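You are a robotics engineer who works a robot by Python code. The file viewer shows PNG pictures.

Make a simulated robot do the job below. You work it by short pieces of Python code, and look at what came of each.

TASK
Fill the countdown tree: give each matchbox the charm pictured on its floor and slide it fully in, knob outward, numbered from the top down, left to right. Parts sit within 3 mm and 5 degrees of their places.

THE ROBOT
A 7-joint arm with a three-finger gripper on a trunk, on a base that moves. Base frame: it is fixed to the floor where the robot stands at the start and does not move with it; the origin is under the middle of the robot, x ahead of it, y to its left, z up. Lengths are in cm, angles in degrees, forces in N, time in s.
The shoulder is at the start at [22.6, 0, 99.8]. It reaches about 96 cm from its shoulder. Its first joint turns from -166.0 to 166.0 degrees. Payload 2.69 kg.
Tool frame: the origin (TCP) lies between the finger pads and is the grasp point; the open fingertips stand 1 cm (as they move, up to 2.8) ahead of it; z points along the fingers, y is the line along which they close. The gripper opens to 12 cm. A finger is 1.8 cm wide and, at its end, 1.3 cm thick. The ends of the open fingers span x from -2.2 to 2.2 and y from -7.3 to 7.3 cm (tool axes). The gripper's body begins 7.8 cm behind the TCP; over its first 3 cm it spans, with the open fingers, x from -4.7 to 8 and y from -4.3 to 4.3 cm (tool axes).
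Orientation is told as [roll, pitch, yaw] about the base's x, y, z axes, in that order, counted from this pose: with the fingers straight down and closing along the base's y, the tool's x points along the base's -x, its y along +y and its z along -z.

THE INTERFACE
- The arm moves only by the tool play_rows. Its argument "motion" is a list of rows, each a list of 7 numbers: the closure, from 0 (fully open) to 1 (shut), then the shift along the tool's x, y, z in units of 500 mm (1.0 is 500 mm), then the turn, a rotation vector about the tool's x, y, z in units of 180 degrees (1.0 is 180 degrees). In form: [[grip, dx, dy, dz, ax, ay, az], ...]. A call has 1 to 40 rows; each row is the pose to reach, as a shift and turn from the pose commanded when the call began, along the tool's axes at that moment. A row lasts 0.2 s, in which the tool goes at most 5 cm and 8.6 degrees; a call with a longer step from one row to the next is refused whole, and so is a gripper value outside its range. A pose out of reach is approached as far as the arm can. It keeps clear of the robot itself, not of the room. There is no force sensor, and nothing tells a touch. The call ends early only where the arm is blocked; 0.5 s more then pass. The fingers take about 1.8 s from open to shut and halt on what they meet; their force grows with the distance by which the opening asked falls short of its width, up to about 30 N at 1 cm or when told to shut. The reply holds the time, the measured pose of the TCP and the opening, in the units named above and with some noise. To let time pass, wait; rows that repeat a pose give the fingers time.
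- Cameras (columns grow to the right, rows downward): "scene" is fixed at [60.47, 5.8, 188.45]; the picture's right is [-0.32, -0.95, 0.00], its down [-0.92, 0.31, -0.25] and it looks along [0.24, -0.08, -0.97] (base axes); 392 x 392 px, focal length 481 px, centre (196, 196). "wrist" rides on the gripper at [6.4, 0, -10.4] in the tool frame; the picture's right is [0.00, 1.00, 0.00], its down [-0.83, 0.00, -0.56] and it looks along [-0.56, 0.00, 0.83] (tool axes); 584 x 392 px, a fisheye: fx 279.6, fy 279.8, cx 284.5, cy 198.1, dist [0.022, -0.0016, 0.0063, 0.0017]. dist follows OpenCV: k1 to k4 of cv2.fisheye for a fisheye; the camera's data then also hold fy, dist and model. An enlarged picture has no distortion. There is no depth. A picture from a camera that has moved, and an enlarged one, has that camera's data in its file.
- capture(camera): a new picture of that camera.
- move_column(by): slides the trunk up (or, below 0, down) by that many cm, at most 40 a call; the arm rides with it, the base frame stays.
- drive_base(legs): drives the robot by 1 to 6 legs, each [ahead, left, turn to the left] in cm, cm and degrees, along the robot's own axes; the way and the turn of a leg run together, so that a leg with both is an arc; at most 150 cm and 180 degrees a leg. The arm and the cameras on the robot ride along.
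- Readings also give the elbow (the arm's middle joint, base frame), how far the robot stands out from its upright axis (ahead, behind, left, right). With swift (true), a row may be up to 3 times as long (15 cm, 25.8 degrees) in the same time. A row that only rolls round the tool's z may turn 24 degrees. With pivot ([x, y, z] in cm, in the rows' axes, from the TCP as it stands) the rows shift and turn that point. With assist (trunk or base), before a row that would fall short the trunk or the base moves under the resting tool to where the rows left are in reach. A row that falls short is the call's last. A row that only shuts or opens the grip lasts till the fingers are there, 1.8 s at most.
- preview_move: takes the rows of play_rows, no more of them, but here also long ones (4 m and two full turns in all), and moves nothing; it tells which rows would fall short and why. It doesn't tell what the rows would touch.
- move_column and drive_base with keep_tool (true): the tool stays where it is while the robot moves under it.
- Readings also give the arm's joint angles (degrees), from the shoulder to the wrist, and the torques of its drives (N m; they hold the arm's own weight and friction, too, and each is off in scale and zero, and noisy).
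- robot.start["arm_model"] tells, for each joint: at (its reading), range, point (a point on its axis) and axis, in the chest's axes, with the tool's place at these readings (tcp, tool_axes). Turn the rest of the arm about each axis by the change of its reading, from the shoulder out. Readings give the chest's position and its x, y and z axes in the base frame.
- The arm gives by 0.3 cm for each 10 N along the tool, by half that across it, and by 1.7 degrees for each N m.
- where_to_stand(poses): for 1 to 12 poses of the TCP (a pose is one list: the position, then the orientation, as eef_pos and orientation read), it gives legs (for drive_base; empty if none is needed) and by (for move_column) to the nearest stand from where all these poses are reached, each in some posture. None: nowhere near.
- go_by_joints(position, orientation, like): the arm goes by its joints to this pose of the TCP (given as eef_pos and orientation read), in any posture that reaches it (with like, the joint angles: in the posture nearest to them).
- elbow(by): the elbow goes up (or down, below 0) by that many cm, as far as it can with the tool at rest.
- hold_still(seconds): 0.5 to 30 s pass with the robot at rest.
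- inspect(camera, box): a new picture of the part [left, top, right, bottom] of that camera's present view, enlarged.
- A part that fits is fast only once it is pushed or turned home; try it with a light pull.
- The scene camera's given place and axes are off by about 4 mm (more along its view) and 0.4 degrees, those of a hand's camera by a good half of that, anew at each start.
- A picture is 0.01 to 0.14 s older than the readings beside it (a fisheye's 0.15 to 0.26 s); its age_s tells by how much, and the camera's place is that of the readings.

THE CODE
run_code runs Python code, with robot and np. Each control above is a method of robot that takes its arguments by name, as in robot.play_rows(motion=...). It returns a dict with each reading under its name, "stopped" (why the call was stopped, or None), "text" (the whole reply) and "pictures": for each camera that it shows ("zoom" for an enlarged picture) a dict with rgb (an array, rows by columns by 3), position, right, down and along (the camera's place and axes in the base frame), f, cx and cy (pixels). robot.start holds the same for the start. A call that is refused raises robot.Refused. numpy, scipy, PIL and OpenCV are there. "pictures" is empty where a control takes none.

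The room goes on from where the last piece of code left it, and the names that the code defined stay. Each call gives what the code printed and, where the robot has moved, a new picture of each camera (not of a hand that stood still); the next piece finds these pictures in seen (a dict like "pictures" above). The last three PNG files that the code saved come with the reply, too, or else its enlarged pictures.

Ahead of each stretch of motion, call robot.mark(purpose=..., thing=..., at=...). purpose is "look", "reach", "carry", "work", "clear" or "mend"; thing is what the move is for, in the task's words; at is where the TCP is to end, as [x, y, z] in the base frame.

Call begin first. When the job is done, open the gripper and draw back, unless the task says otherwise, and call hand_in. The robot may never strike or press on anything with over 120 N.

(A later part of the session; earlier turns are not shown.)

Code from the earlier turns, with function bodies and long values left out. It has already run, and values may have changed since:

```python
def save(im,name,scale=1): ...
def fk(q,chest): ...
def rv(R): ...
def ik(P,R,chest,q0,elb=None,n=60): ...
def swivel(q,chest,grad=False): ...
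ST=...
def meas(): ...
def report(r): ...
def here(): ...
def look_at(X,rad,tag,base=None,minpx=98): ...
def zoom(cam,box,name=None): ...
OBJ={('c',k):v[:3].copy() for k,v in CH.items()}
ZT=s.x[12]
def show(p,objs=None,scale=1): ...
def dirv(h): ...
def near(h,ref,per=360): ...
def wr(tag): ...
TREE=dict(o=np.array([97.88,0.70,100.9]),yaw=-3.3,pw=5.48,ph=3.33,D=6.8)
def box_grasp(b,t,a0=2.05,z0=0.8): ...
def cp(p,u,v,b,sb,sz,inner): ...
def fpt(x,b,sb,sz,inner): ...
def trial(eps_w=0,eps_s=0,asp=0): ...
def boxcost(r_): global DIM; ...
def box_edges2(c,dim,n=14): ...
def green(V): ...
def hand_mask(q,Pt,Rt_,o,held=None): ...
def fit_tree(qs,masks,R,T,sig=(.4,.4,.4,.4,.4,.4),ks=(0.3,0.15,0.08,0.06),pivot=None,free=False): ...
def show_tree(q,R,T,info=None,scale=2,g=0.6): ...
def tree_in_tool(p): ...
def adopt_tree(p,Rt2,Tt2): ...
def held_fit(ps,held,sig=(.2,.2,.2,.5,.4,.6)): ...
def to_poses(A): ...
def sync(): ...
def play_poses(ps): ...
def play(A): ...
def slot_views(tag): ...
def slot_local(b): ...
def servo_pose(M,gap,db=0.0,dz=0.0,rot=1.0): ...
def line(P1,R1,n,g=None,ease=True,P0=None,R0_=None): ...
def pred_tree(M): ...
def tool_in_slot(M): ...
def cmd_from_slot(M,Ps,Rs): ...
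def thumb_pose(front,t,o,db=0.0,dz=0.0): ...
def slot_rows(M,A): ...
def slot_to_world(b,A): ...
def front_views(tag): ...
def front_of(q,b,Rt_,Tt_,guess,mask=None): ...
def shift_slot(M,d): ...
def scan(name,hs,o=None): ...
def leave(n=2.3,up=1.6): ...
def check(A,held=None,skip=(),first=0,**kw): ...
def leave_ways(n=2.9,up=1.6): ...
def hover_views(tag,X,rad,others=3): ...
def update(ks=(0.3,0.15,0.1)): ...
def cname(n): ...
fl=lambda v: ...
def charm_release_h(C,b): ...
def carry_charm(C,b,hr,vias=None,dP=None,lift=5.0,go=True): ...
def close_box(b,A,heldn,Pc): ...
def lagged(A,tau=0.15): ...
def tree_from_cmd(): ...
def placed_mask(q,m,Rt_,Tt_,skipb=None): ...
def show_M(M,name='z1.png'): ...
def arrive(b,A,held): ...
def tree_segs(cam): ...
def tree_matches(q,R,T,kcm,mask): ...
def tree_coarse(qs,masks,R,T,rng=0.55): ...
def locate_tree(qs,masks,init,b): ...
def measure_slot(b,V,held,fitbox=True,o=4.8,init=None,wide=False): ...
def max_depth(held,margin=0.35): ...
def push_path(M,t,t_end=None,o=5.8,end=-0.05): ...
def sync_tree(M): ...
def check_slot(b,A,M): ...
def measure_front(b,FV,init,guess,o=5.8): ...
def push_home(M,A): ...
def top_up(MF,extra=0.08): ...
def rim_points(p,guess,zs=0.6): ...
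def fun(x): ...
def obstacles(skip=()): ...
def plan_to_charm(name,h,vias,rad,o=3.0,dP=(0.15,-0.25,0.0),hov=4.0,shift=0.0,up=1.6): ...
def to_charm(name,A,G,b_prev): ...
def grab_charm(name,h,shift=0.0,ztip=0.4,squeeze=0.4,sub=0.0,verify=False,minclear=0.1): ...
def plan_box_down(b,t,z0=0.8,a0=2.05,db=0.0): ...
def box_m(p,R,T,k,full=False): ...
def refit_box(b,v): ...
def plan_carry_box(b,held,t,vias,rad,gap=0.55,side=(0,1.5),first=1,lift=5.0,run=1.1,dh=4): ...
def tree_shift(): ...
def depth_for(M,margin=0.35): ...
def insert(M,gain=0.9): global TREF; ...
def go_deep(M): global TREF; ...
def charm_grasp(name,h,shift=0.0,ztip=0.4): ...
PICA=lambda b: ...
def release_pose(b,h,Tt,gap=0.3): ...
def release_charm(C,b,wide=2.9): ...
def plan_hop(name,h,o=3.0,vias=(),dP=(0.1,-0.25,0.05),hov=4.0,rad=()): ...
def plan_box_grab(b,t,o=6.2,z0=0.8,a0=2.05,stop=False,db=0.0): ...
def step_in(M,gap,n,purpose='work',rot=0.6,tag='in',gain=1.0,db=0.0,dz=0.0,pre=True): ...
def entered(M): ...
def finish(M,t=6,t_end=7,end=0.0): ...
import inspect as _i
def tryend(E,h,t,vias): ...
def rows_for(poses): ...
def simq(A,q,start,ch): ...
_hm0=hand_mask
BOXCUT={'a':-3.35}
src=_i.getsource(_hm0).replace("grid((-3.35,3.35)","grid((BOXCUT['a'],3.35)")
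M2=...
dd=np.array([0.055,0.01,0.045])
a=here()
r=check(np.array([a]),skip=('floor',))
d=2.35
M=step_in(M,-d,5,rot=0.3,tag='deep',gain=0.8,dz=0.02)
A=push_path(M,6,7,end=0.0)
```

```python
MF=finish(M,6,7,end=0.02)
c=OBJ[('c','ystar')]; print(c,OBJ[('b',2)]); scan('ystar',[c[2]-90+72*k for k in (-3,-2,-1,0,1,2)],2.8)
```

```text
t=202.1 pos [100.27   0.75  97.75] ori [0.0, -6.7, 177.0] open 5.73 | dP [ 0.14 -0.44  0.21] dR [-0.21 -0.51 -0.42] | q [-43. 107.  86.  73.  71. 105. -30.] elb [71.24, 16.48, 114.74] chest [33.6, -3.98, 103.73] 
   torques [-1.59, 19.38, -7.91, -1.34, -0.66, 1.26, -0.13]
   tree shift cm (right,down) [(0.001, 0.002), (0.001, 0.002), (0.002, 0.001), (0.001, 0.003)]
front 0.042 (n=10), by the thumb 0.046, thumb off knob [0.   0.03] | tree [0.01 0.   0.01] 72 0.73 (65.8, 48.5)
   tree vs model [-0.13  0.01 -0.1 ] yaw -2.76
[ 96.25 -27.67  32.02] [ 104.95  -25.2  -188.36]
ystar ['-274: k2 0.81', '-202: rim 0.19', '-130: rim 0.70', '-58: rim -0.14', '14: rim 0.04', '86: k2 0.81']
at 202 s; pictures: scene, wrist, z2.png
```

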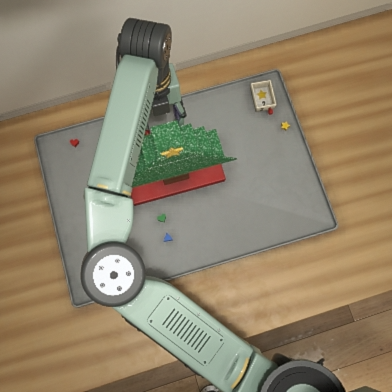

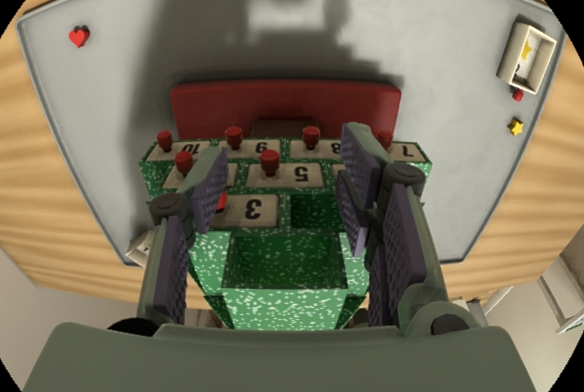

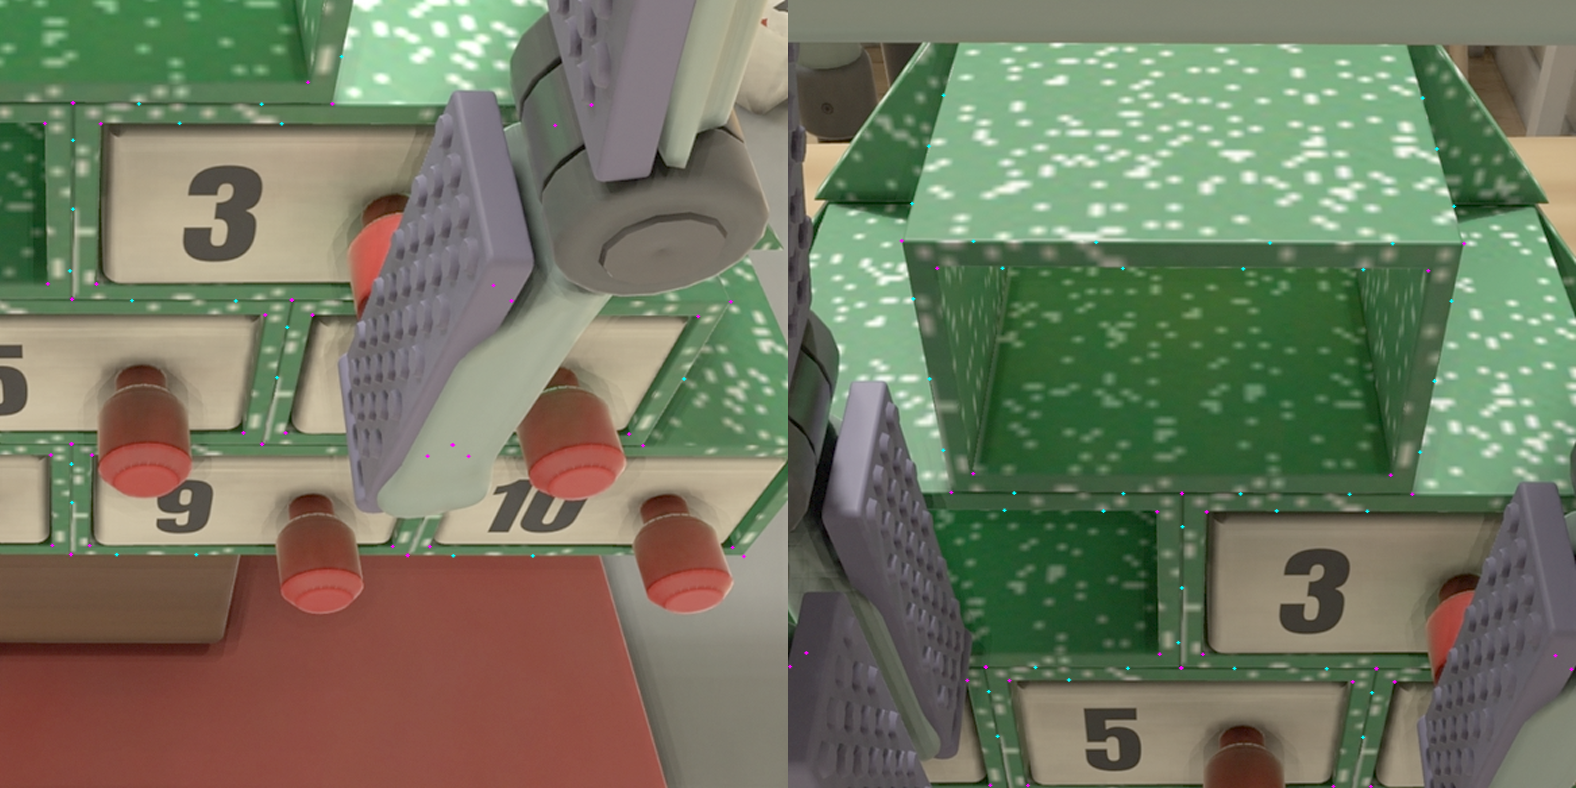

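```python
h=OBJ[('c','ystar')][2]-90-72
A,G,cl=plan_to_charm('ystar',h,[[104.5,-12,99,-25,4,4.8],[100,-25,94,-95,0,3.2]],[5,5],o=2.8,up=1.6)
print(np.round(A,1))
def predsw(A):
    ch=np.array(ST['last']['chest position']); Q=simq(A,ST['last']['joint angles'],here(),ch); return [round(swivel(q,ch)) for q in Q[::4]]+[round(swivel(Q[-1],ch))]
print(predsw(A))
Pg,hg,hn=box_grasp(2,6,2.15,0.7)
for sw in (70,80,90,100):
    for P in ([*G,h,0,2.8],[*Pg,hg,6,6.2]):
        r=check(np.array([P]),skip=('floor',),sw=sw,quiet=True); print(sw,np.round(P,1),[(k[1],v[0]) for k,v in r if k[0]=='arm'][:3],[(k,v[0]) for k,v in r if k[0]!='arm'][:3])
```

```text
21 rows; every row is in reach
clear: finger-knob3 1.75@0, finger-row2 2.10@0, finger-row1 2.31@0, link-row1 2.45@0, finger-row3 2.65@0, finger-knob4 2.82@0 | arm [('star', (3.77, 19.0)), ('panel', (6.35, 19.0))]
   q min [-38. 100.  87.  61.  72.  91. -27.] max [-18. 108.  91.  83.  80. 107.  65.] ikerr 0.00 sw 83
clear: finger-knob3 2.30@0, finger-row2 2.40@0, finger-row1 2.76@0, link-row1 3.07@0 | arm []
[[ 100.7    1.2   97.5   -2.6    7.2    5.8]
 [ 102.1    1.1   98.3   -2.6    7.2    5.8]
 [ 103.1   -0.9   99.1   -5.8    6.7    5.7]
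 [ 103.5   -4.5   99.1  -12.2    5.8    5.4]
 [ 104.    -8.4   99.   -19.1    4.9    5.1]
 [ 104.   -11.3   98.7  -26.9    4.1    4.8]
 [ 103.7  -13.4   98.2  -34.7    3.5    4.6]
 [ 103.4  -15.2   97.7  -42.5    3.     4.4]
 [ 102.9  -16.7   97.2  -50.3    2.6    4.2]
 [ 102.4  -18.1   96.6  -58.1    2.1    4. ]
 [ 101.9  -19.6   96.1  -65.9    1.7    3.9]
 [ 101.4  -21.    95.5  -73.7    1.2    3.7]
 [ 100.8  -22.4   94.8  -81.5    0.8    3.5]
 [ 100.2  -23.6   94.   -89.3    0.5    3.4]
 [  99.6  -24.6   93.1  -97.1    0.3    3.2]
 [  98.8  -25.5   92.  -104.9    0.1    3.1]
 [  98.1  -26.2   90.7 -112.7    0.     3. ]
 [  97.3  -26.8   89.4 -120.2    0.     2.9]
 [  96.7  -27.2   88.4 -125.6    0.     2.8]
 [  96.3  -27.4   87.8 -128.9    0.     2.8]
 [  96.2  -27.5   87.6 -130.     0.     2.8]]
[83, 83, 83, 83, 84, 85, 86, 87, 88, 88, 88, 88]
70 [  96.3  -27.7   83.6 -130.     0.     2.8] [('star', 5.06), ('panel', 7.42), ('row1', 7.84)] [(('finger', 'ystar'), -0.32), (('finger', 'rim'), 0.4), (('finger', 'k2'), 2.69)]
70 [ 102.5  -24.8   83.9 -188.4    6.     6.2] [('star', 3.63), ('panel', 6.22), ('row1', 6.59)] [(('finger', '2'), 0.45), (('finger', 'rim'), 1.37), (('finger', 'k2'), 1.91)]
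80 [  96.3  -27.7   83.6 -130.     0.     2.8] [('star', 2.56), ('panel', 4.71), ('row1', 5.02)] [(('finger', 'ystar'), -0.32), (('finger', 'rim'), 0.4), (('finger', 'k2'), 2.69)]
80 [ 102.5  -24.8   83.9 -188.4    6.     6.2] [('star', 1.28), ('panel', 3.72), ('row1', 4.04)] [(('finger', '2'), 0.45), (('finger', 'rim'), 1.37), (('finger', 'k2'), 1.91)]
90 [  96.3  -27.7   83.6 -130.     0.     2.8] [('star', 0.9), ('panel', 2.14), ('row1', 2.53)] [(('finger', 'ystar'), -0.32), (('finger', 'rim'), 0.4), (('finger', 'k2'), 2.69)]
90 [ 102.5  -24.8   83.9 -188.4    6.     6.2] [('star', -0.44), ('panel', 1.3), ('row1', 1.65)] [(('finger', '2'), 0.45), (('finger', 'rim'), 1.37), (('finger', 'k2'), 1.91)]
100 [  96.3  -27.7   83.6 -130.     0.     2.8] [('panel', 0.44), ('star', 0.81), ('row1', 0.89)] [(('finger', 'ystar'), -0.32), (('finger', 'rim'), 0.4), (('finger', 'k2'), 2.69)]
100 [ 102.5  -24.8   83.9 -188.4    6.     6.2] [('star', -0.62), ('panel', -0.61), ('row1', -0.24)] [(('finger', '2'), 0.45), (('finger', 'rim'), 1.37), (('finger', 'k2'), 1.91)]
at 202 s; pictures: scene, wrist
```

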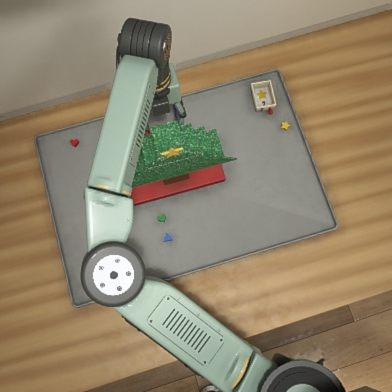

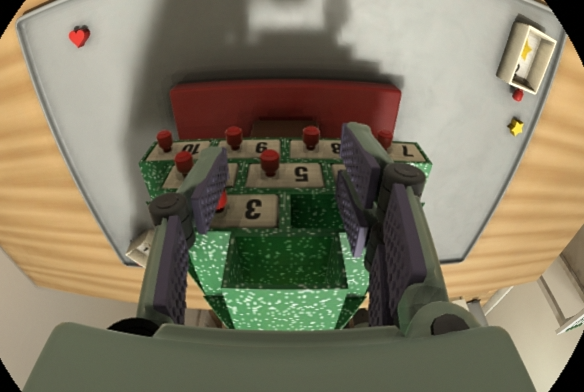

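```python
r=check(A,skip=('floor',),first=2,sw=93,quiet=True); print([(k[1],v) for k,v in r if k[0]=='arm'][:2])
TREF=zoom('scene',[175,125,245,195])
robot.mark(purpose='reach',thing=cname('ystar'),at=fl(G)); play(A)
L=ST['last']; q=np.array(L['joint angles']); ch=np.array(L['chest position']); print('swivel',swivel(q,ch),L['elbow'])
P,R=meas()
for sw in (70,62,55):
    q2,e=ik(P,R,ch,q,sw); print(sw,np.round(q2),fk(q2,ch)[2][3]-fk(q,ch)[2][3])
```

```text
[('star', (1.5, 19.0)), ('panel', (3.55, 19.0))]
t=206.6 pos [ 96.07 -27.77  87.72] ori [-0.1, -0.1, 49.7] open 2.81 | dP [-0.11 -0.28  0.1 ] dR [ 0.01 -0.14 -0.32] | q [-18.  97.  86.  84.  83.  94.  64.] elb [78.87, 3.48, 108.2] chest [33.56, -3.98, 103.73] 
swivel 87.93465335975536 [78.87, 3.48, 108.2]
70 [-17. 109. 100.  84.  70.  82.  66.] [-1.26 -0.98  6.47]
62 [-16. 114. 106.  84.  64.  77.  68.] [-2.09 -1.95  9.19]
55 [-14. 119. 112.  84.  58.  73.  71.] [-2.93 -3.08 11.42]
at 207 s; pictures: scene, wrist, 714_zoom.png
```

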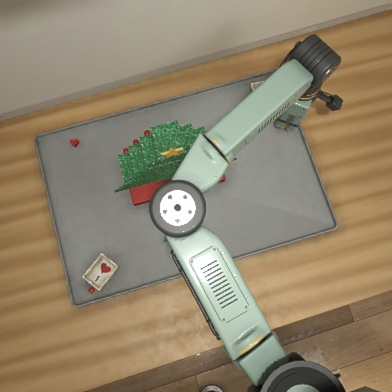

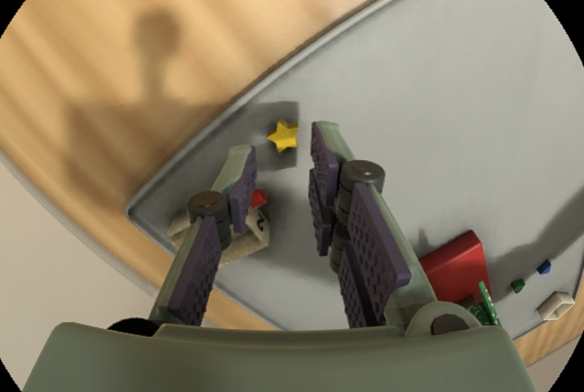

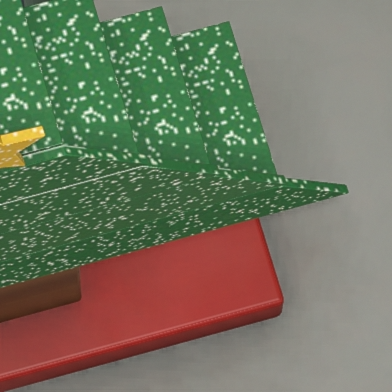

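```python
robot.mark(purpose='reach',thing='yellow star charm (elbow up, clear of the tree)',at=fl(ST['P']))
r=robot.elbow(by=10); report(r)
def sw_now(): return swivel(np.array(ST['last']['joint angles']),np.array(ST['last']['chest position']))
print(sw_now())
v=hover_views('hov_ystar',np.r_[OBJ[('c','ystar')][:2],ZT+.5],2.5); update(); print(OBJ[('c','ystar')],OBJ[('b',2)]); save(show(v,scale=1.2),'z3.png')
h=near(OBJ[('c','ystar')][2]-90,-130,72); scan('ystar',[h],2.8)
```

```text
t=207.8 pos [ 96.08 -27.77  87.7 ] ori [-0.1, 0.0, 49.8] open 2.81 | dP [-0.1  -0.28  0.08] dR [-0.06 -0.08 -0.22] | q [-16. 115. 108.  84.  62.  77.  69.] elb [76.2, 1.63, 118.02] chest [33.57, -3.97, 103.78] 
60.457500932649054
171 med res px 0.28 S [-0.58 -0.02 -0.3  -0.24 -0.23  0.19] W [ 0.12 -0.23  0.1   0.08 -0.24  0.05] sdW [0.02 0.03 0.03 0.04 0.04 0.04] ZT 80.42+-0.04 bias [-0.34 -0.34] {'L': 6.64, 'W': 4.835, 'H': 2.59, 't': 0.3, 'r': 0.08, 'rv': 0.25, 'rt': 0.14, 'rb': 0.15, 'star': 1.111, 'tri': 1.224, 'disc': 0.937, 'heart': 1.054, 'q': 0.58, 'th': 1.06}
stop noise [-0.01  0.01  0.04 -0.01 -0.    0.01] offs [-0.   -0.36  0.11] [-0.13  0.   -0.16]
[ 96.25 -27.67  32.02] [ 104.95  -25.2  -188.36]
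ystar ['-130: rim 0.70']
at 208 s; pictures: scene, wrist, z3.png
```

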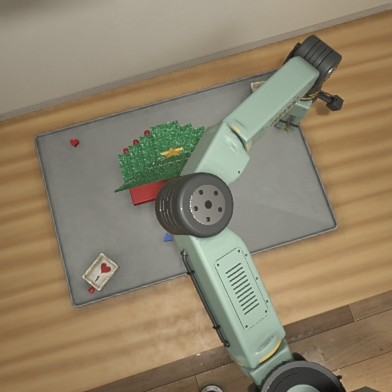

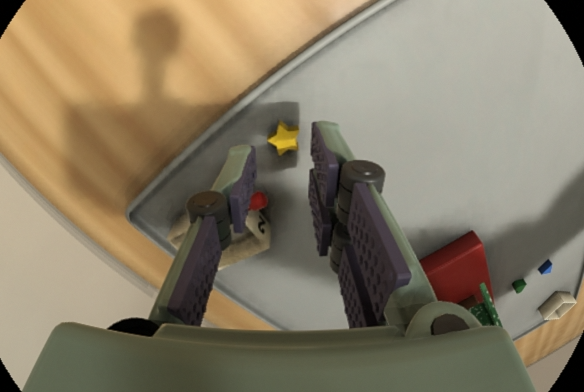

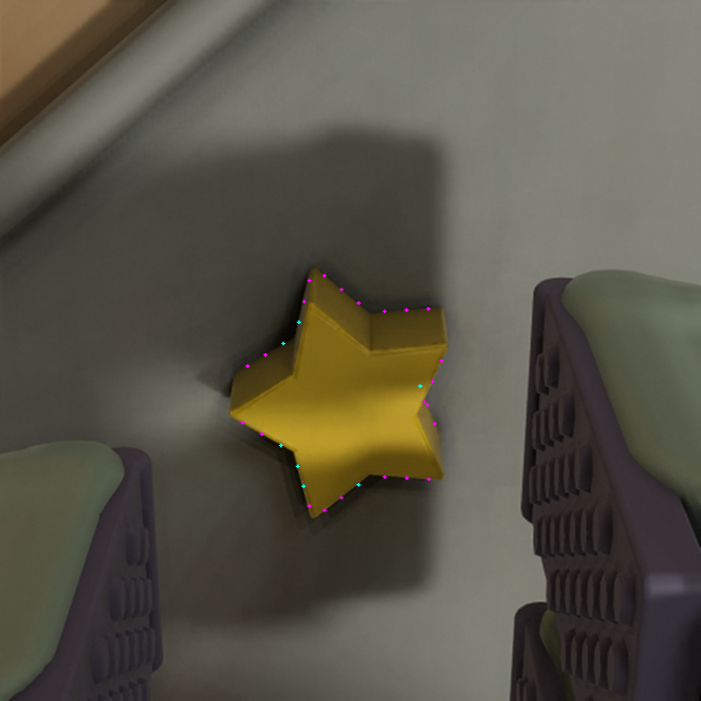

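```python
C=grab_charm('ystar',h,verify=True); print(C['ok'],sw_now())
C['href']=-188; hr=charm_release_h(C,2); print(hr)
A=carry_charm(C,2,hr,dP=np.array([0.1,-0.3,0.1]),go=False); print(predsw(A))
```

```text
clear: finger-floor 0.39@5, finger-rim 0.71@5, finger-k2 2.65@3, finger-2 2.92@5 | arm [('star', (7.73, 5.0)), ('panel', (9.98, 5.0))]
   q min [-16. 112. 108.  84.  62.  73.  68.] max [-15. 115. 110.  85.  65.  77.  69.] ikerr 0.00 sw 60
t=209.1 pos [ 96.26 -27.53  83.56] ori [0.0, 0.0, 49.8] open 2.81 | dP [-0.08 -0.16  0.05] dR [ 0.    0.   -0.34] | q [-17. 108. 104.  85.  71.  78.  66.] elb [77.65, 2.88, 113.85] chest [33.57, -3.97, 103.76] 
before closing: off [ 0.12 -0.02  0.13] turn 0.2 20
t=209.9 pos [ 96.26 -27.53  83.56] ori [-0.1, 0.0, 49.8] open 2.08 | dP [-0.08 -0.16  0.05] dR [-0.06 -0.08 -0.34] | q [-17. 108. 104.  85.  71.  78.  66.] elb [77.65, 2.88, 113.85] chest [33.56, -3.97, 103.76] 
width 2.01 opening 2.08 | charm in tool [0.08 0.09 3.21] moved [-0.07 -0.05 -0.01 -0.   -0.01 -0.09] 18
True 67.67425485356308
-170.2659102766426
clear: finger-2 0.42@9, finger-rim 1.09@0, finger-k2 2.10@9, link-2 3.71@0, link-k2 4.11@0 | arm [('star', (5.27, 9.0)), ('wall', (7.78, 9.0))]
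   q min [-17. 105. 102.  59.  67.  78.  66.] max [ -9. 110. 107.  85.  70.  84. 124.] ikerr 0.00 sw 68
10 rows
every row is in reach
[68, 68, 70, 72, 74, 74, 74]
at 210 s; pictures: scene, wrist, z1.png
```

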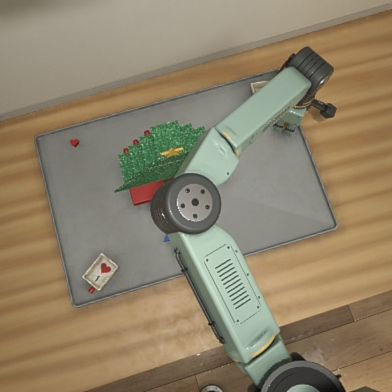

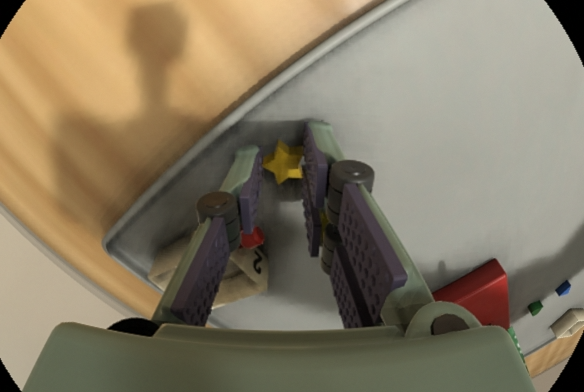

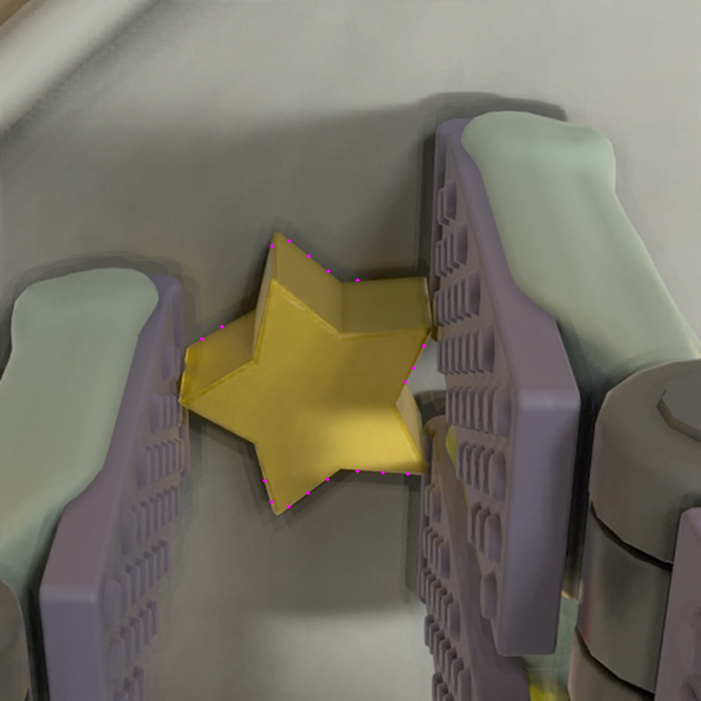

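```python
carry_charm(C,2,hr,dP=np.array([0.1,-0.3,0.1])); print(sw_now())
```

```text
clear: finger-2 0.42@9, finger-rim 1.09@0, finger-k2 2.10@9, link-2 3.71@0, link-k2 4.11@0 | arm [('star', (5.27, 9.0)), ('wall', (7.78, 9.0))]
   q min [-17. 105. 102.  59.  67.  78.  66.] max [ -9. 110. 107.  85.  70.  84. 124.] ikerr 0.00 sw 68
10 rows
t=212.4 pos [105.77 -25.43  86.31] ori [0.0, -0.2, 9.5] open 2.08 | dP [-0.02 -0.34  0.19] dR [ 0.03 -0.2  -0.39] | q [-11. 102. 101.  60.  74.  87. 122.] elb [78.79, -0.93, 110.59] chest [33.56, -3.97, 103.76] 
172 med res px 0.28 S [-0.57 -0.02 -0.29 -0.24 -0.24  0.18] W [ 0.12 -0.23  0.1   0.09 -0.25  0.04] sdW [0.02 0.03 0.03 0.04 0.04 0.04] ZT 80.42+-0.04 bias [-0.34 -0.33] {'L': 6.64, 'W': 4.834, 'H': 2.59, 't': 0.3, 'r': 0.08, 'rv': 0.25, 'rt': 0.14, 'rb': 0.15, 'star': 1.111, 'tri': 1.224, 'disc': 0.936, 'heart': 1.054, 'q': 0.58, 'th': 1.06}
stop noise [-0.04 -0.02 -0.04  0.08 -0.07  0.06] offs [-0.1  -0.47  0.15] [ 0.07  0.05 -0.31]
charm in box frame [-0.67  0.2   2.63] tips over rim 0.45
74.42281101458866
at 212 s; pictures: scene, wrist, z2.png
```

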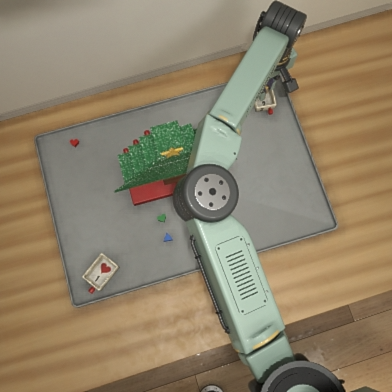

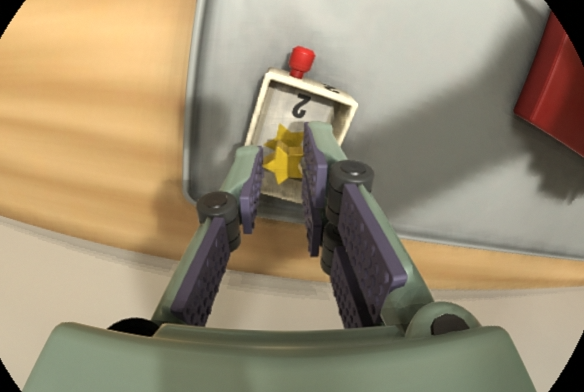

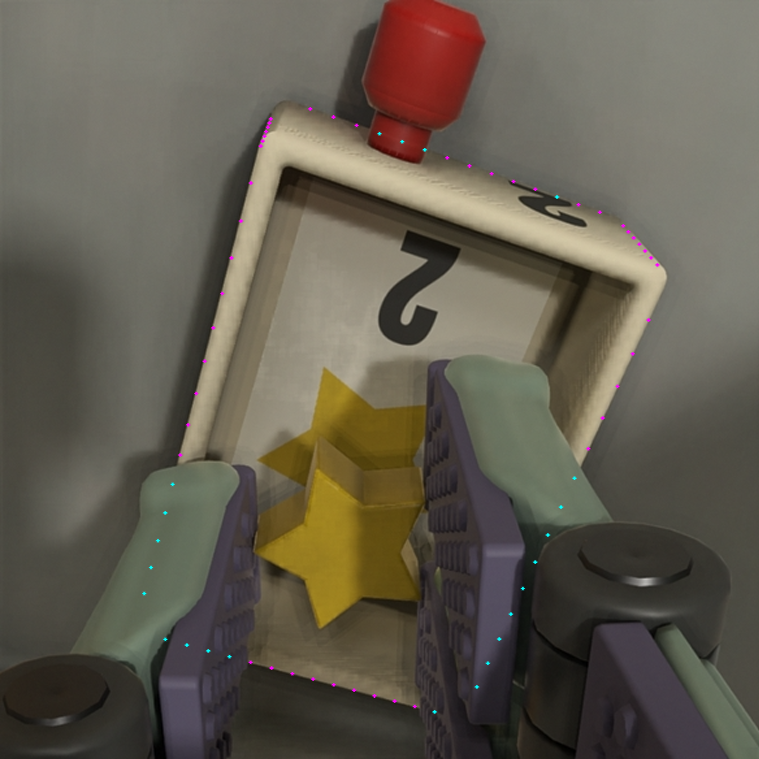

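```python
C['e']=np.array([PICA(2),0,C['e'][2]]); C['over']=0.33; release_charm(C,2,3.0)
wr('after2'); v=look_at(np.r_[OBJ[('b',2)][:2],ZT+1.5],4.6,'after2'); R_,T_,info=refit_box(2,v); save(show(v,scale=1.3),'z2.png')
for t in (6,2):
    A,heldn,Pc,res=plan_box_grab(2,t,o=6.2,z0=0.8,a0=2.1); print(predsw(A))
```

```text
t=212.9 pos [105.78 -25.43  86.31] ori [0.0, -0.2, 9.5] open 2.98 | dP [-0.01 -0.34  0.19] dR [ 0.03 -0.2  -0.39] | q [-11. 102. 101.  60.  74.  87. 122.] elb [78.79, -0.93, 110.59] chest [33.56, -3.97, 103.76] 
box 2 refit [ 0.03  0.    0.02 -0.04  0.05  0.2 ] 49 0.20
clear: finger-2 0.56@0, finger-floor 0.69@6, finger-k2 1.59@6, finger-rim 1.68@6, arm-star 2.57@6 | arm [('star', (2.57, 6.0)), ('panel', (5.2, 6.0))]
   q min [-19. 102.  99.  61.  74.  79. 123.] max [-11. 104. 101.  78.  80.  87. 130.] ikerr 0.00 sw 74
[75, 74, 74, 74, 74]
clear: finger-2 0.57@0, finger-floor 0.85@6, finger-k2 1.60@5, finger-rim 1.68@6, arm-star 2.51@6 | arm [('star', (2.51, 6.0)), ('panel', (5.1, 6.0))]
   q min [-16. 102.  99.  60.  74.  82. 123.] max [-11. 104. 101.  73.  77.  87. 133.] ikerr 0.00 sw 74
[75, 74, 75, 75, 75]
at 213 s; pictures: scene, wrist, z2.png
```

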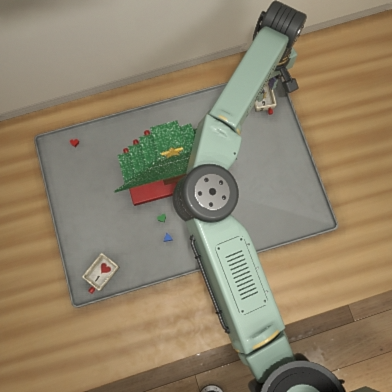

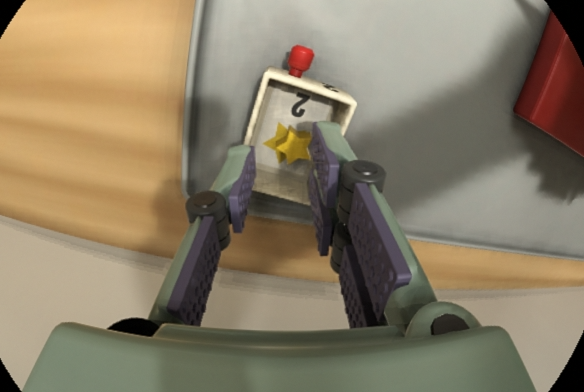

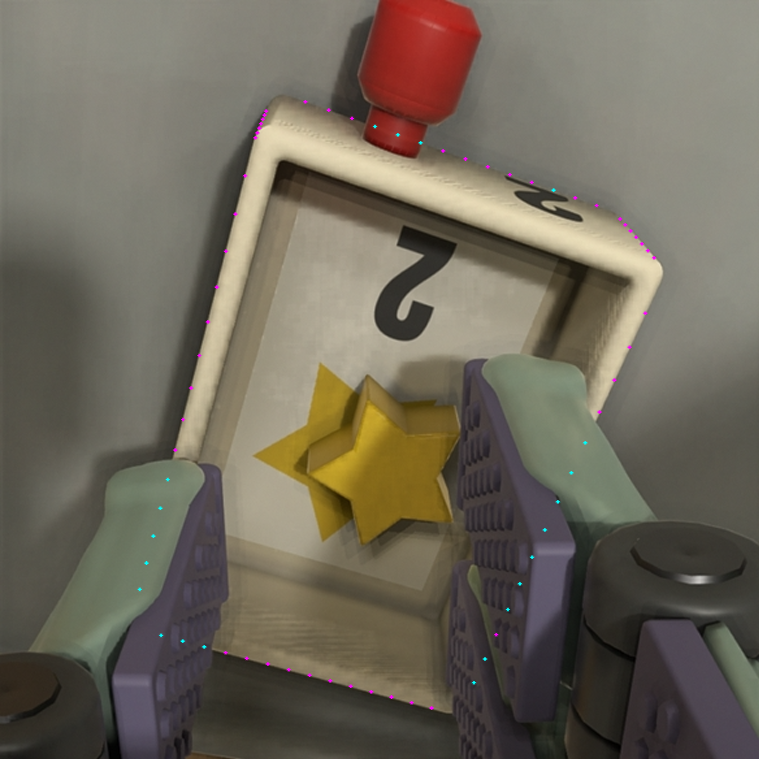

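```python
A,heldn,Pc,res=plan_box_grab(2,6,o=6.2,z0=0.8,a0=2.1)
HELD=close_box(2,A,heldn,Pc); print(sw_now())
A=plan_carry_box(2,HELD,6,[[103.5,-20,95,-100],[105.3,-11,98,-25]],[5,4],side=(-1.5,0.5),lift=5.0)
print(np.round(A[:,:5],1)); print(predsw(A))
```

```text
clear: finger-2 0.56@0, finger-floor 0.69@6, finger-k2 1.59@6, finger-rim 1.68@6, arm-star 2.57@6 | arm [('star', (2.57, 6.0)), ('panel', (5.2, 6.0))]
   q min [-19. 102.  99.  61.  74.  79. 123.] max [-11. 104. 101.  78.  80.  87. 130.] ikerr 0.00 sw 74
t=215.3 pos [102.56 -24.82  83.94] ori [-0.2, -6.1, -8.3] open 4.83 | dP [-0.1  -0.43  0.1 ] dR [-0.21 -0.07 -0.34] | q [-19. 103. 100.  79.  80.  79. 130.] elb [78.15, 3.91, 111.1] chest [33.56, -3.97, 103.76] 
box in hand: moved [ 0.05  0.01  0.14 -0.21 -0.   -0.11] [0.01 0.01 0.01] 129 0.25 opening 4.83
73.99276807210342
32 rows; every row is in reach
clear: box-row2 0.56@31, box-row1 0.65@31, box-row3 0.66@31, box-knob4 1.51@31, box-knob5 1.64@31, box-rim 1.85@0, arm-star 2.88@0 | arm [('star', (2.88, 0.0)), ('panel', (5.59, 0.0))]
   q min [-34. 103.  95.  56.  66.  79. -26.] max [-17. 112. 100.  77.  80. 102. 130.] ikerr 0.00 sw 74
clear: box-row2 0.57@65, box-row1 0.66@65, box-row3 0.67@65, box-knob4 1.51@65, box-knob5 1.64@65, box-rim 1.85@0 | arm []
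[[ 102.7  -24.4   84.5 -187.4    6. ]
 [ 102.7  -24.4   86.6 -185.7    6. ]
 [ 102.7  -24.1   88.6 -178.5    6. ]
 [ 102.8  -23.7   89.6 -170.7    6. ]
 [ 102.9  -23.3   90.4 -162.9    6. ]
 [ 103.   -22.9   91.  -155.     6. ]
 [ 103.   -22.5   91.5 -147.2    6. ]
 [ 103.1  -22.1   92.1 -139.4    6. ]
 [ 103.2  -21.6   92.7 -131.5    6. ]
 [ 103.3  -21.1   93.2 -123.7    6. ]
 [ 103.4  -20.6   93.7 -115.9    6. ]
 [ 103.5  -20.    94.2 -108.1    6. ]
 [ 103.6  -19.3   94.7 -100.2    6. ]
 [ 103.8  -18.7   95.1  -92.4    6. ]
 [ 103.9  -17.9   95.5  -84.6    6. ]
 [ 104.1  -17.1   95.9  -76.7    6. ]
 [ 104.3  -16.2   96.2  -68.9    6. ]
 [ 104.4  -15.3   96.6  -61.1    6. ]
 [ 104.6  -14.4   96.9  -53.2    6. ]
 [ 104.8  -13.4   97.2  -45.4    6. ]
 [ 104.9  -12.2   97.5  -37.6    6. ]
 [ 105.   -10.9   97.8  -29.8    6. ]
 [ 105.    -9.4   98.   -21.9    6. ]
 [ 104.9   -7.3   98.2  -14.1    6. ]
 [ 104.7   -5.1   98.4   -7.7    6. ]
 [ 104.6   -3.6   98.4   -3.9    6. ]
 [ 104.5   -3.1   98.4   -3.     6. ]
 [ 104.6   -2.6   98.2   -2.7    6. ]
 [ 104.5   -2.1   98.1   -2.7    6. ]
 [ 104.1   -1.9   98.    -2.7    6. ]
 [ 103.6   -1.9   98.    -2.7    6. ]
 [ 103.5   -1.9   98.    -2.7    6. ]]
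[74, 74, 72, 70, 69, 67, 66, 65, 63, 62, 61, 60, 58, 57, 57, 57, 57, 57]
at 215 s; pictures: scene, wrist, z1.png
```

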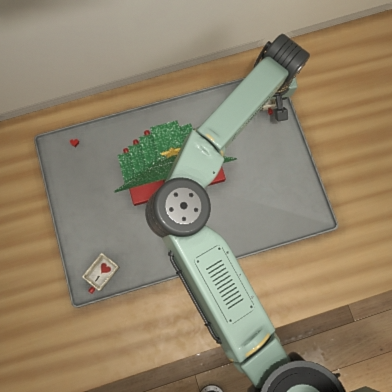

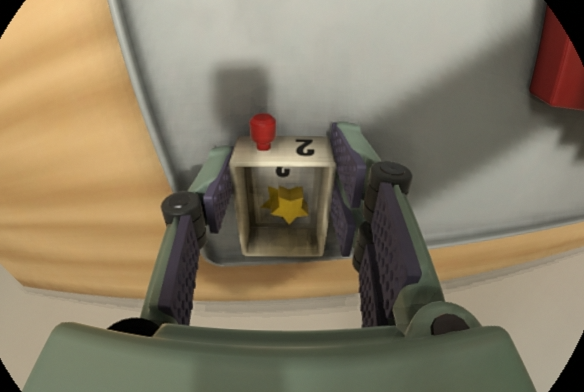

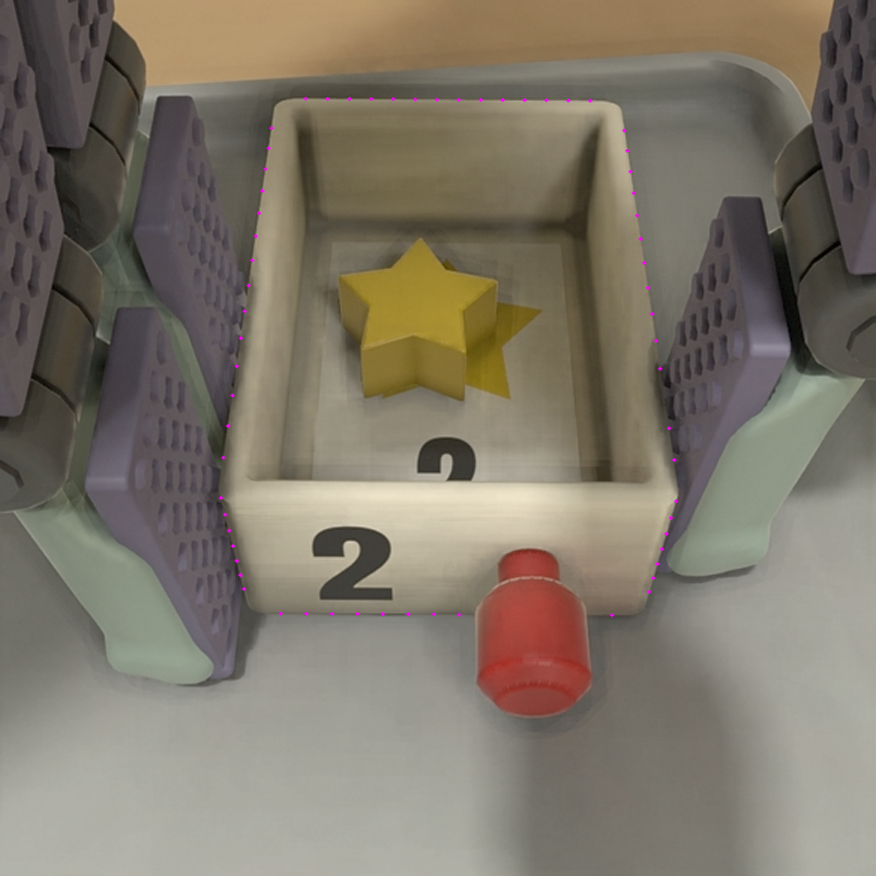

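```python
M=arrive(2,A,HELD); tree_shift(); TREF=zoom('scene',[175,125,245,195]); print('swivel',sw_now())
```

```text
t=222.0 pos [103.63  -2.23  98.14] ori [0.2, -5.9, 177.0] open 4.83 | dP [ 0.14 -0.37  0.13] dR [-0.2  -0.09 -0.24] | q [-34. 117. 103.  64.  58.  97. -24.] elb [72.67, 11.24, 119.1] chest [33.56, -3.97, 103.71] 
box back in slot frame (out,right,up) [0.574 0.006 0.121] turn [-0.244 -0.156 -0.369] | tree off [-0.021 -0.002 -0.117] [0.126 0.267 0.314] sd [0.026 0.01  0.02 ] 27/30 0.55 (22.7, 18.7) | box [ 0.     0.006 -0.005  0.089  0.112 -0.054] 112 0.19
   tree shift cm (right,down) [(-0.0, 0.0), (-0.0, -0.0), (-0.0, 0.001), (-0.0, -0.0)]
swivel 65.12051880240894
at 222 s; pictures: scene, wrist, z1.png
```

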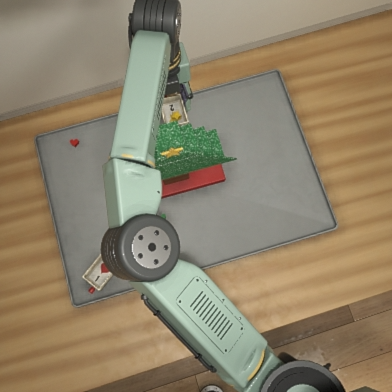

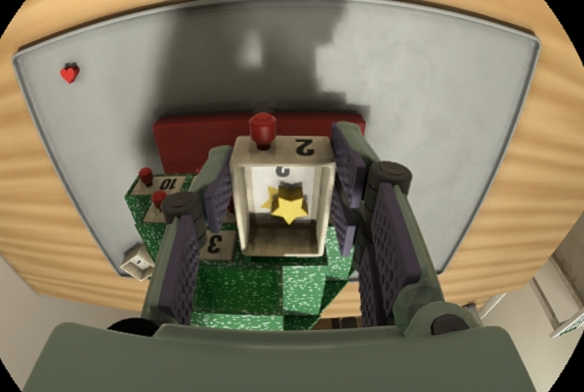

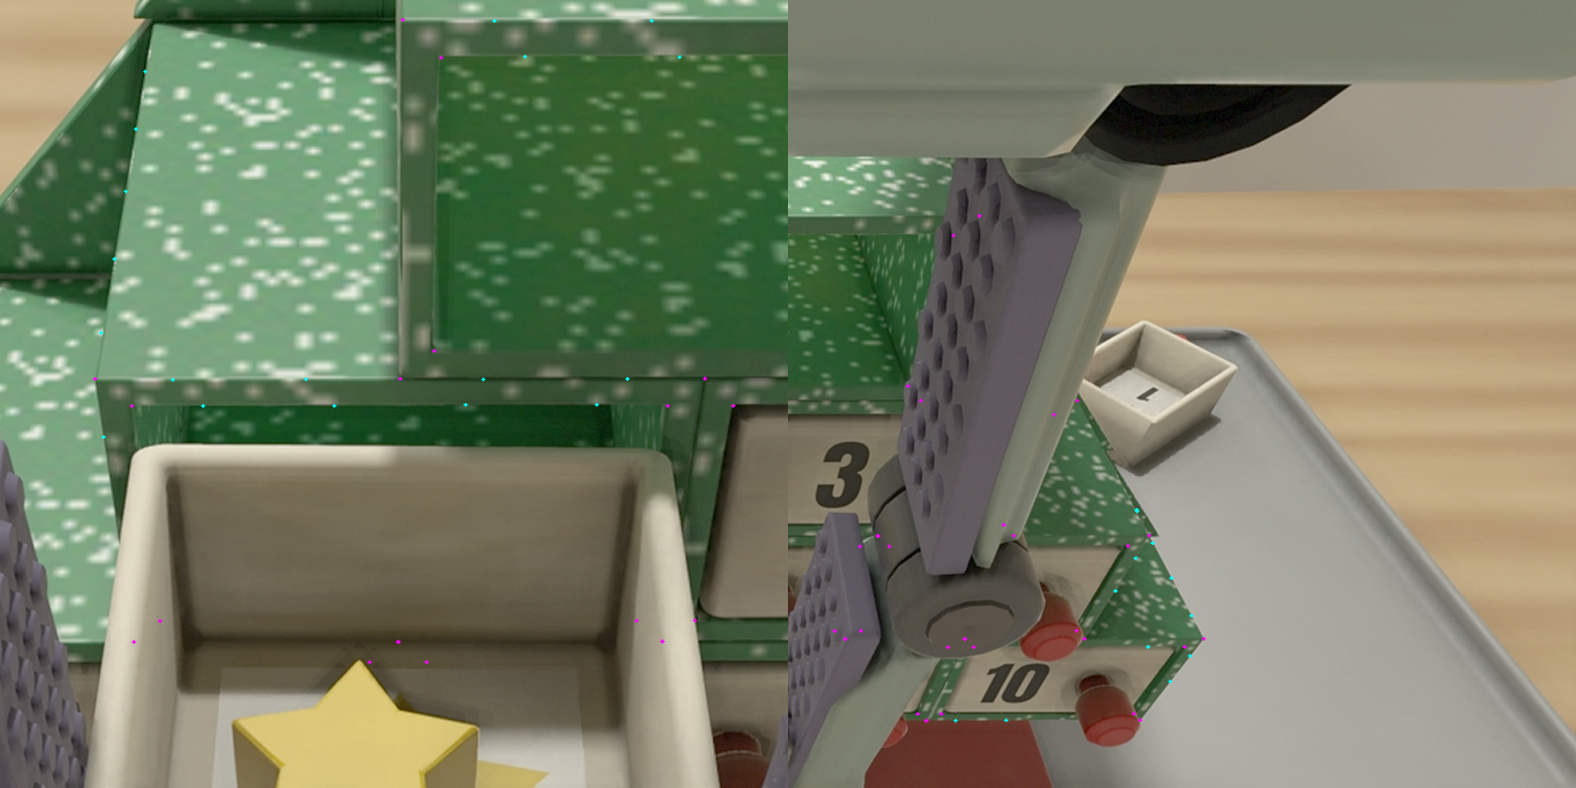

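```python
BOXCUT['a']=-2.8
M=step_in(M,-0.45,3,gain=0.75,dz=0.015); print(entered(M))
if entered(M):
    a=here(); d=depth_for(M); a[:3]-=dirv(TREE['yaw'])*(d+M['e'][0]); r=check(np.array([a]),skip=('floor',))
    if r[0][1][0]>0.2:
        BOXCUT['a']=-3.35+d-0.3; M=go_deep(M); check_slot(2,push_path(M,6,7,end=0.0),M)
BOXCUT['a']=-3.35
```

```text
t=223.3 pos [102.42  -2.05  97.86] ori [0.2, -5.8, 177.0] open 4.83 | dP [-0.05 -0.24 -0.07] dR [-0.36 -0.28 -0.46] | q [-37. 115.  99.  67.  61.  98. -26.] elb [72.29, 12.68, 118.33] chest [33.55, -3.96, 103.68] 
   torques [0.13, 20.34, -7.67, -3.7, -0.31, 0.29, 0.04]
box back in slot frame (out,right,up) [-0.547  0.025 -0.008] turn [-0.149 -0.168 -0.383] | tree off [ 0.097 -0.021  0.052] [0.052 0.106 0.235] sd [0.018 0.007 0.015] 23/28 0.53 (22.3, 18.3)
   tree shift cm (right,down) [(0.0, 0.001), (0.0, 0.0), (0.001, 0.001), (0.0, 0.001)]
True
clear: finger-row2 0.43@0, finger-row3 1.22@1, link-row1 1.87@1, finger-row1 1.92@0, link-row2 2.14@1, finger-knob4 2.15@0 | arm [('wall', (10.96, 0.0)), ('star', (11.51, 1.0))]
   q min [-40. 116.  97.  73.  60.  97. -29.] max [-40. 116.  97.  73.  60.  97. -29.] ikerr 0.00 sw 69
depth 2.812114962691154
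t=224.7 pos [100.33  -1.94  98.09] ori [0.0, -6.2, 177.5] open 4.83 | dP [ 0.12 -0.21  0.11] dR [-0.19  0.06 -0.1 ] | q [-41. 114.  94.  74.  63.  98. -31.] elb [70.61, 14.81, 118.16] chest [33.58, -4.0, 103.79] 
   torques [0.1, 19.21, -8.14, -3.63, -0.26, 0.24, 0.02]
box back in slot frame (out,right,up) [-2.858 -0.048  0.067] turn [-0.003 -0.062  0.22 ] | tree off [ 0.046  0.028 -0.036] [-0.101 -0.056 -0.488] sd [0.017 0.01  0.012] 18/19 0.22 (18.2, 15.0)
   tree shift cm (right,down) [(0.0, 0.0), (0.0, 0.0), (0.001, 0.001), (0.0, 0.0)]
clear: finger-row2 0.39@1, finger-row3 1.02@14, finger-knob3 1.65@0, link-row1 1.74@0, finger-row1 1.77@0, finger-knob5 2.40@1.5 | arm [('wall', (6.65, 6.0)), ('star', (9.93, 7.0))]
   q min [-40. 112.  94.  59.  63.  98. -33.] max [-30. 114.  98.  74.  65. 100. -25.] ikerr 0.00 sw 72
at 225 s; pictures: scene, wrist, z1.png
```

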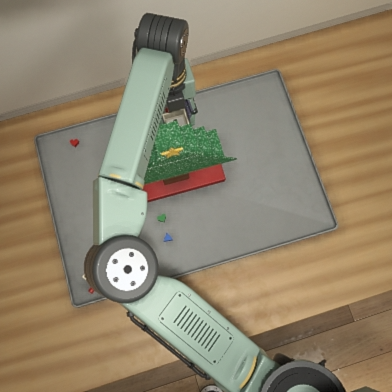

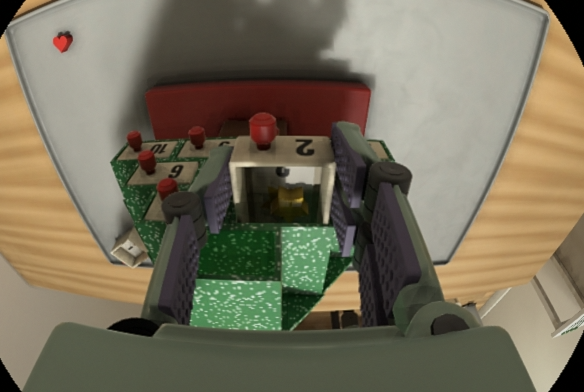

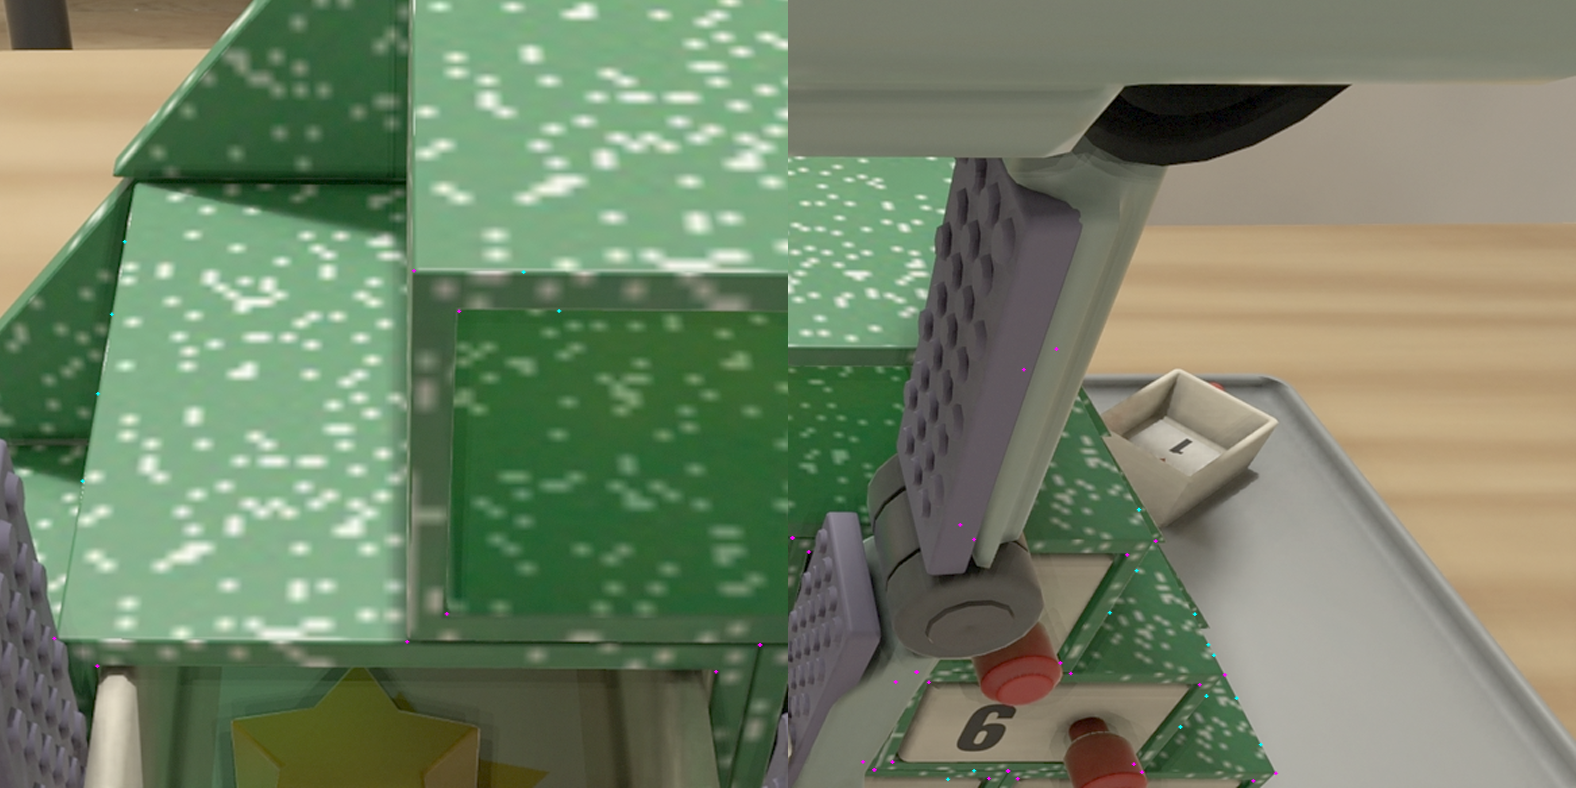

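```python
MF=finish(M,6,7,end=0.01)
c=OBJ[('c','rheart')]; print(c,OBJ[('b',1)]); scan('rheart',[c[2]-360+k for k in (0,90,180,-90)],3.0)
```

```text
t=228.1 pos [100.14  -4.51  97.5 ] ori [0.0, -7.2, 176.8] open 5.81 | dP [ 0.07 -0.18 -0.02] dR [-0.08 -0.11 -0.41] | q [-38. 113.  94.  74.  63.  99. -33.] elb [71.99, 13.35, 117.96] chest [33.59, -3.99, 103.79] 
   torques [-0.88, 19.96, -7.83, -2.62, -0.43, 0.47, -0.11]
   tree shift cm (right,down) [(0.001, 0.0), (0.001, 0.0), (0.001, 0.001), (0.0, 0.001)]
front 0.076 (n=9), by the thumb 0.091, thumb off knob [-0.04 -0.  ] | tree [0.01 0.   0.01] 68 0.80 (58.4, 49.3)
   tree vs model [ 0.04  0.02 -0.1 ] yaw -2.67
[108.36  21.33 349.36] [ 76.82  23.51 124.04]
rheart ['-11: rim 1.77', '79: rim 1.05', '169: rim 1.13', '-101: rim 1.24']
at 228 s; pictures: scene, wrist, z2.png
```

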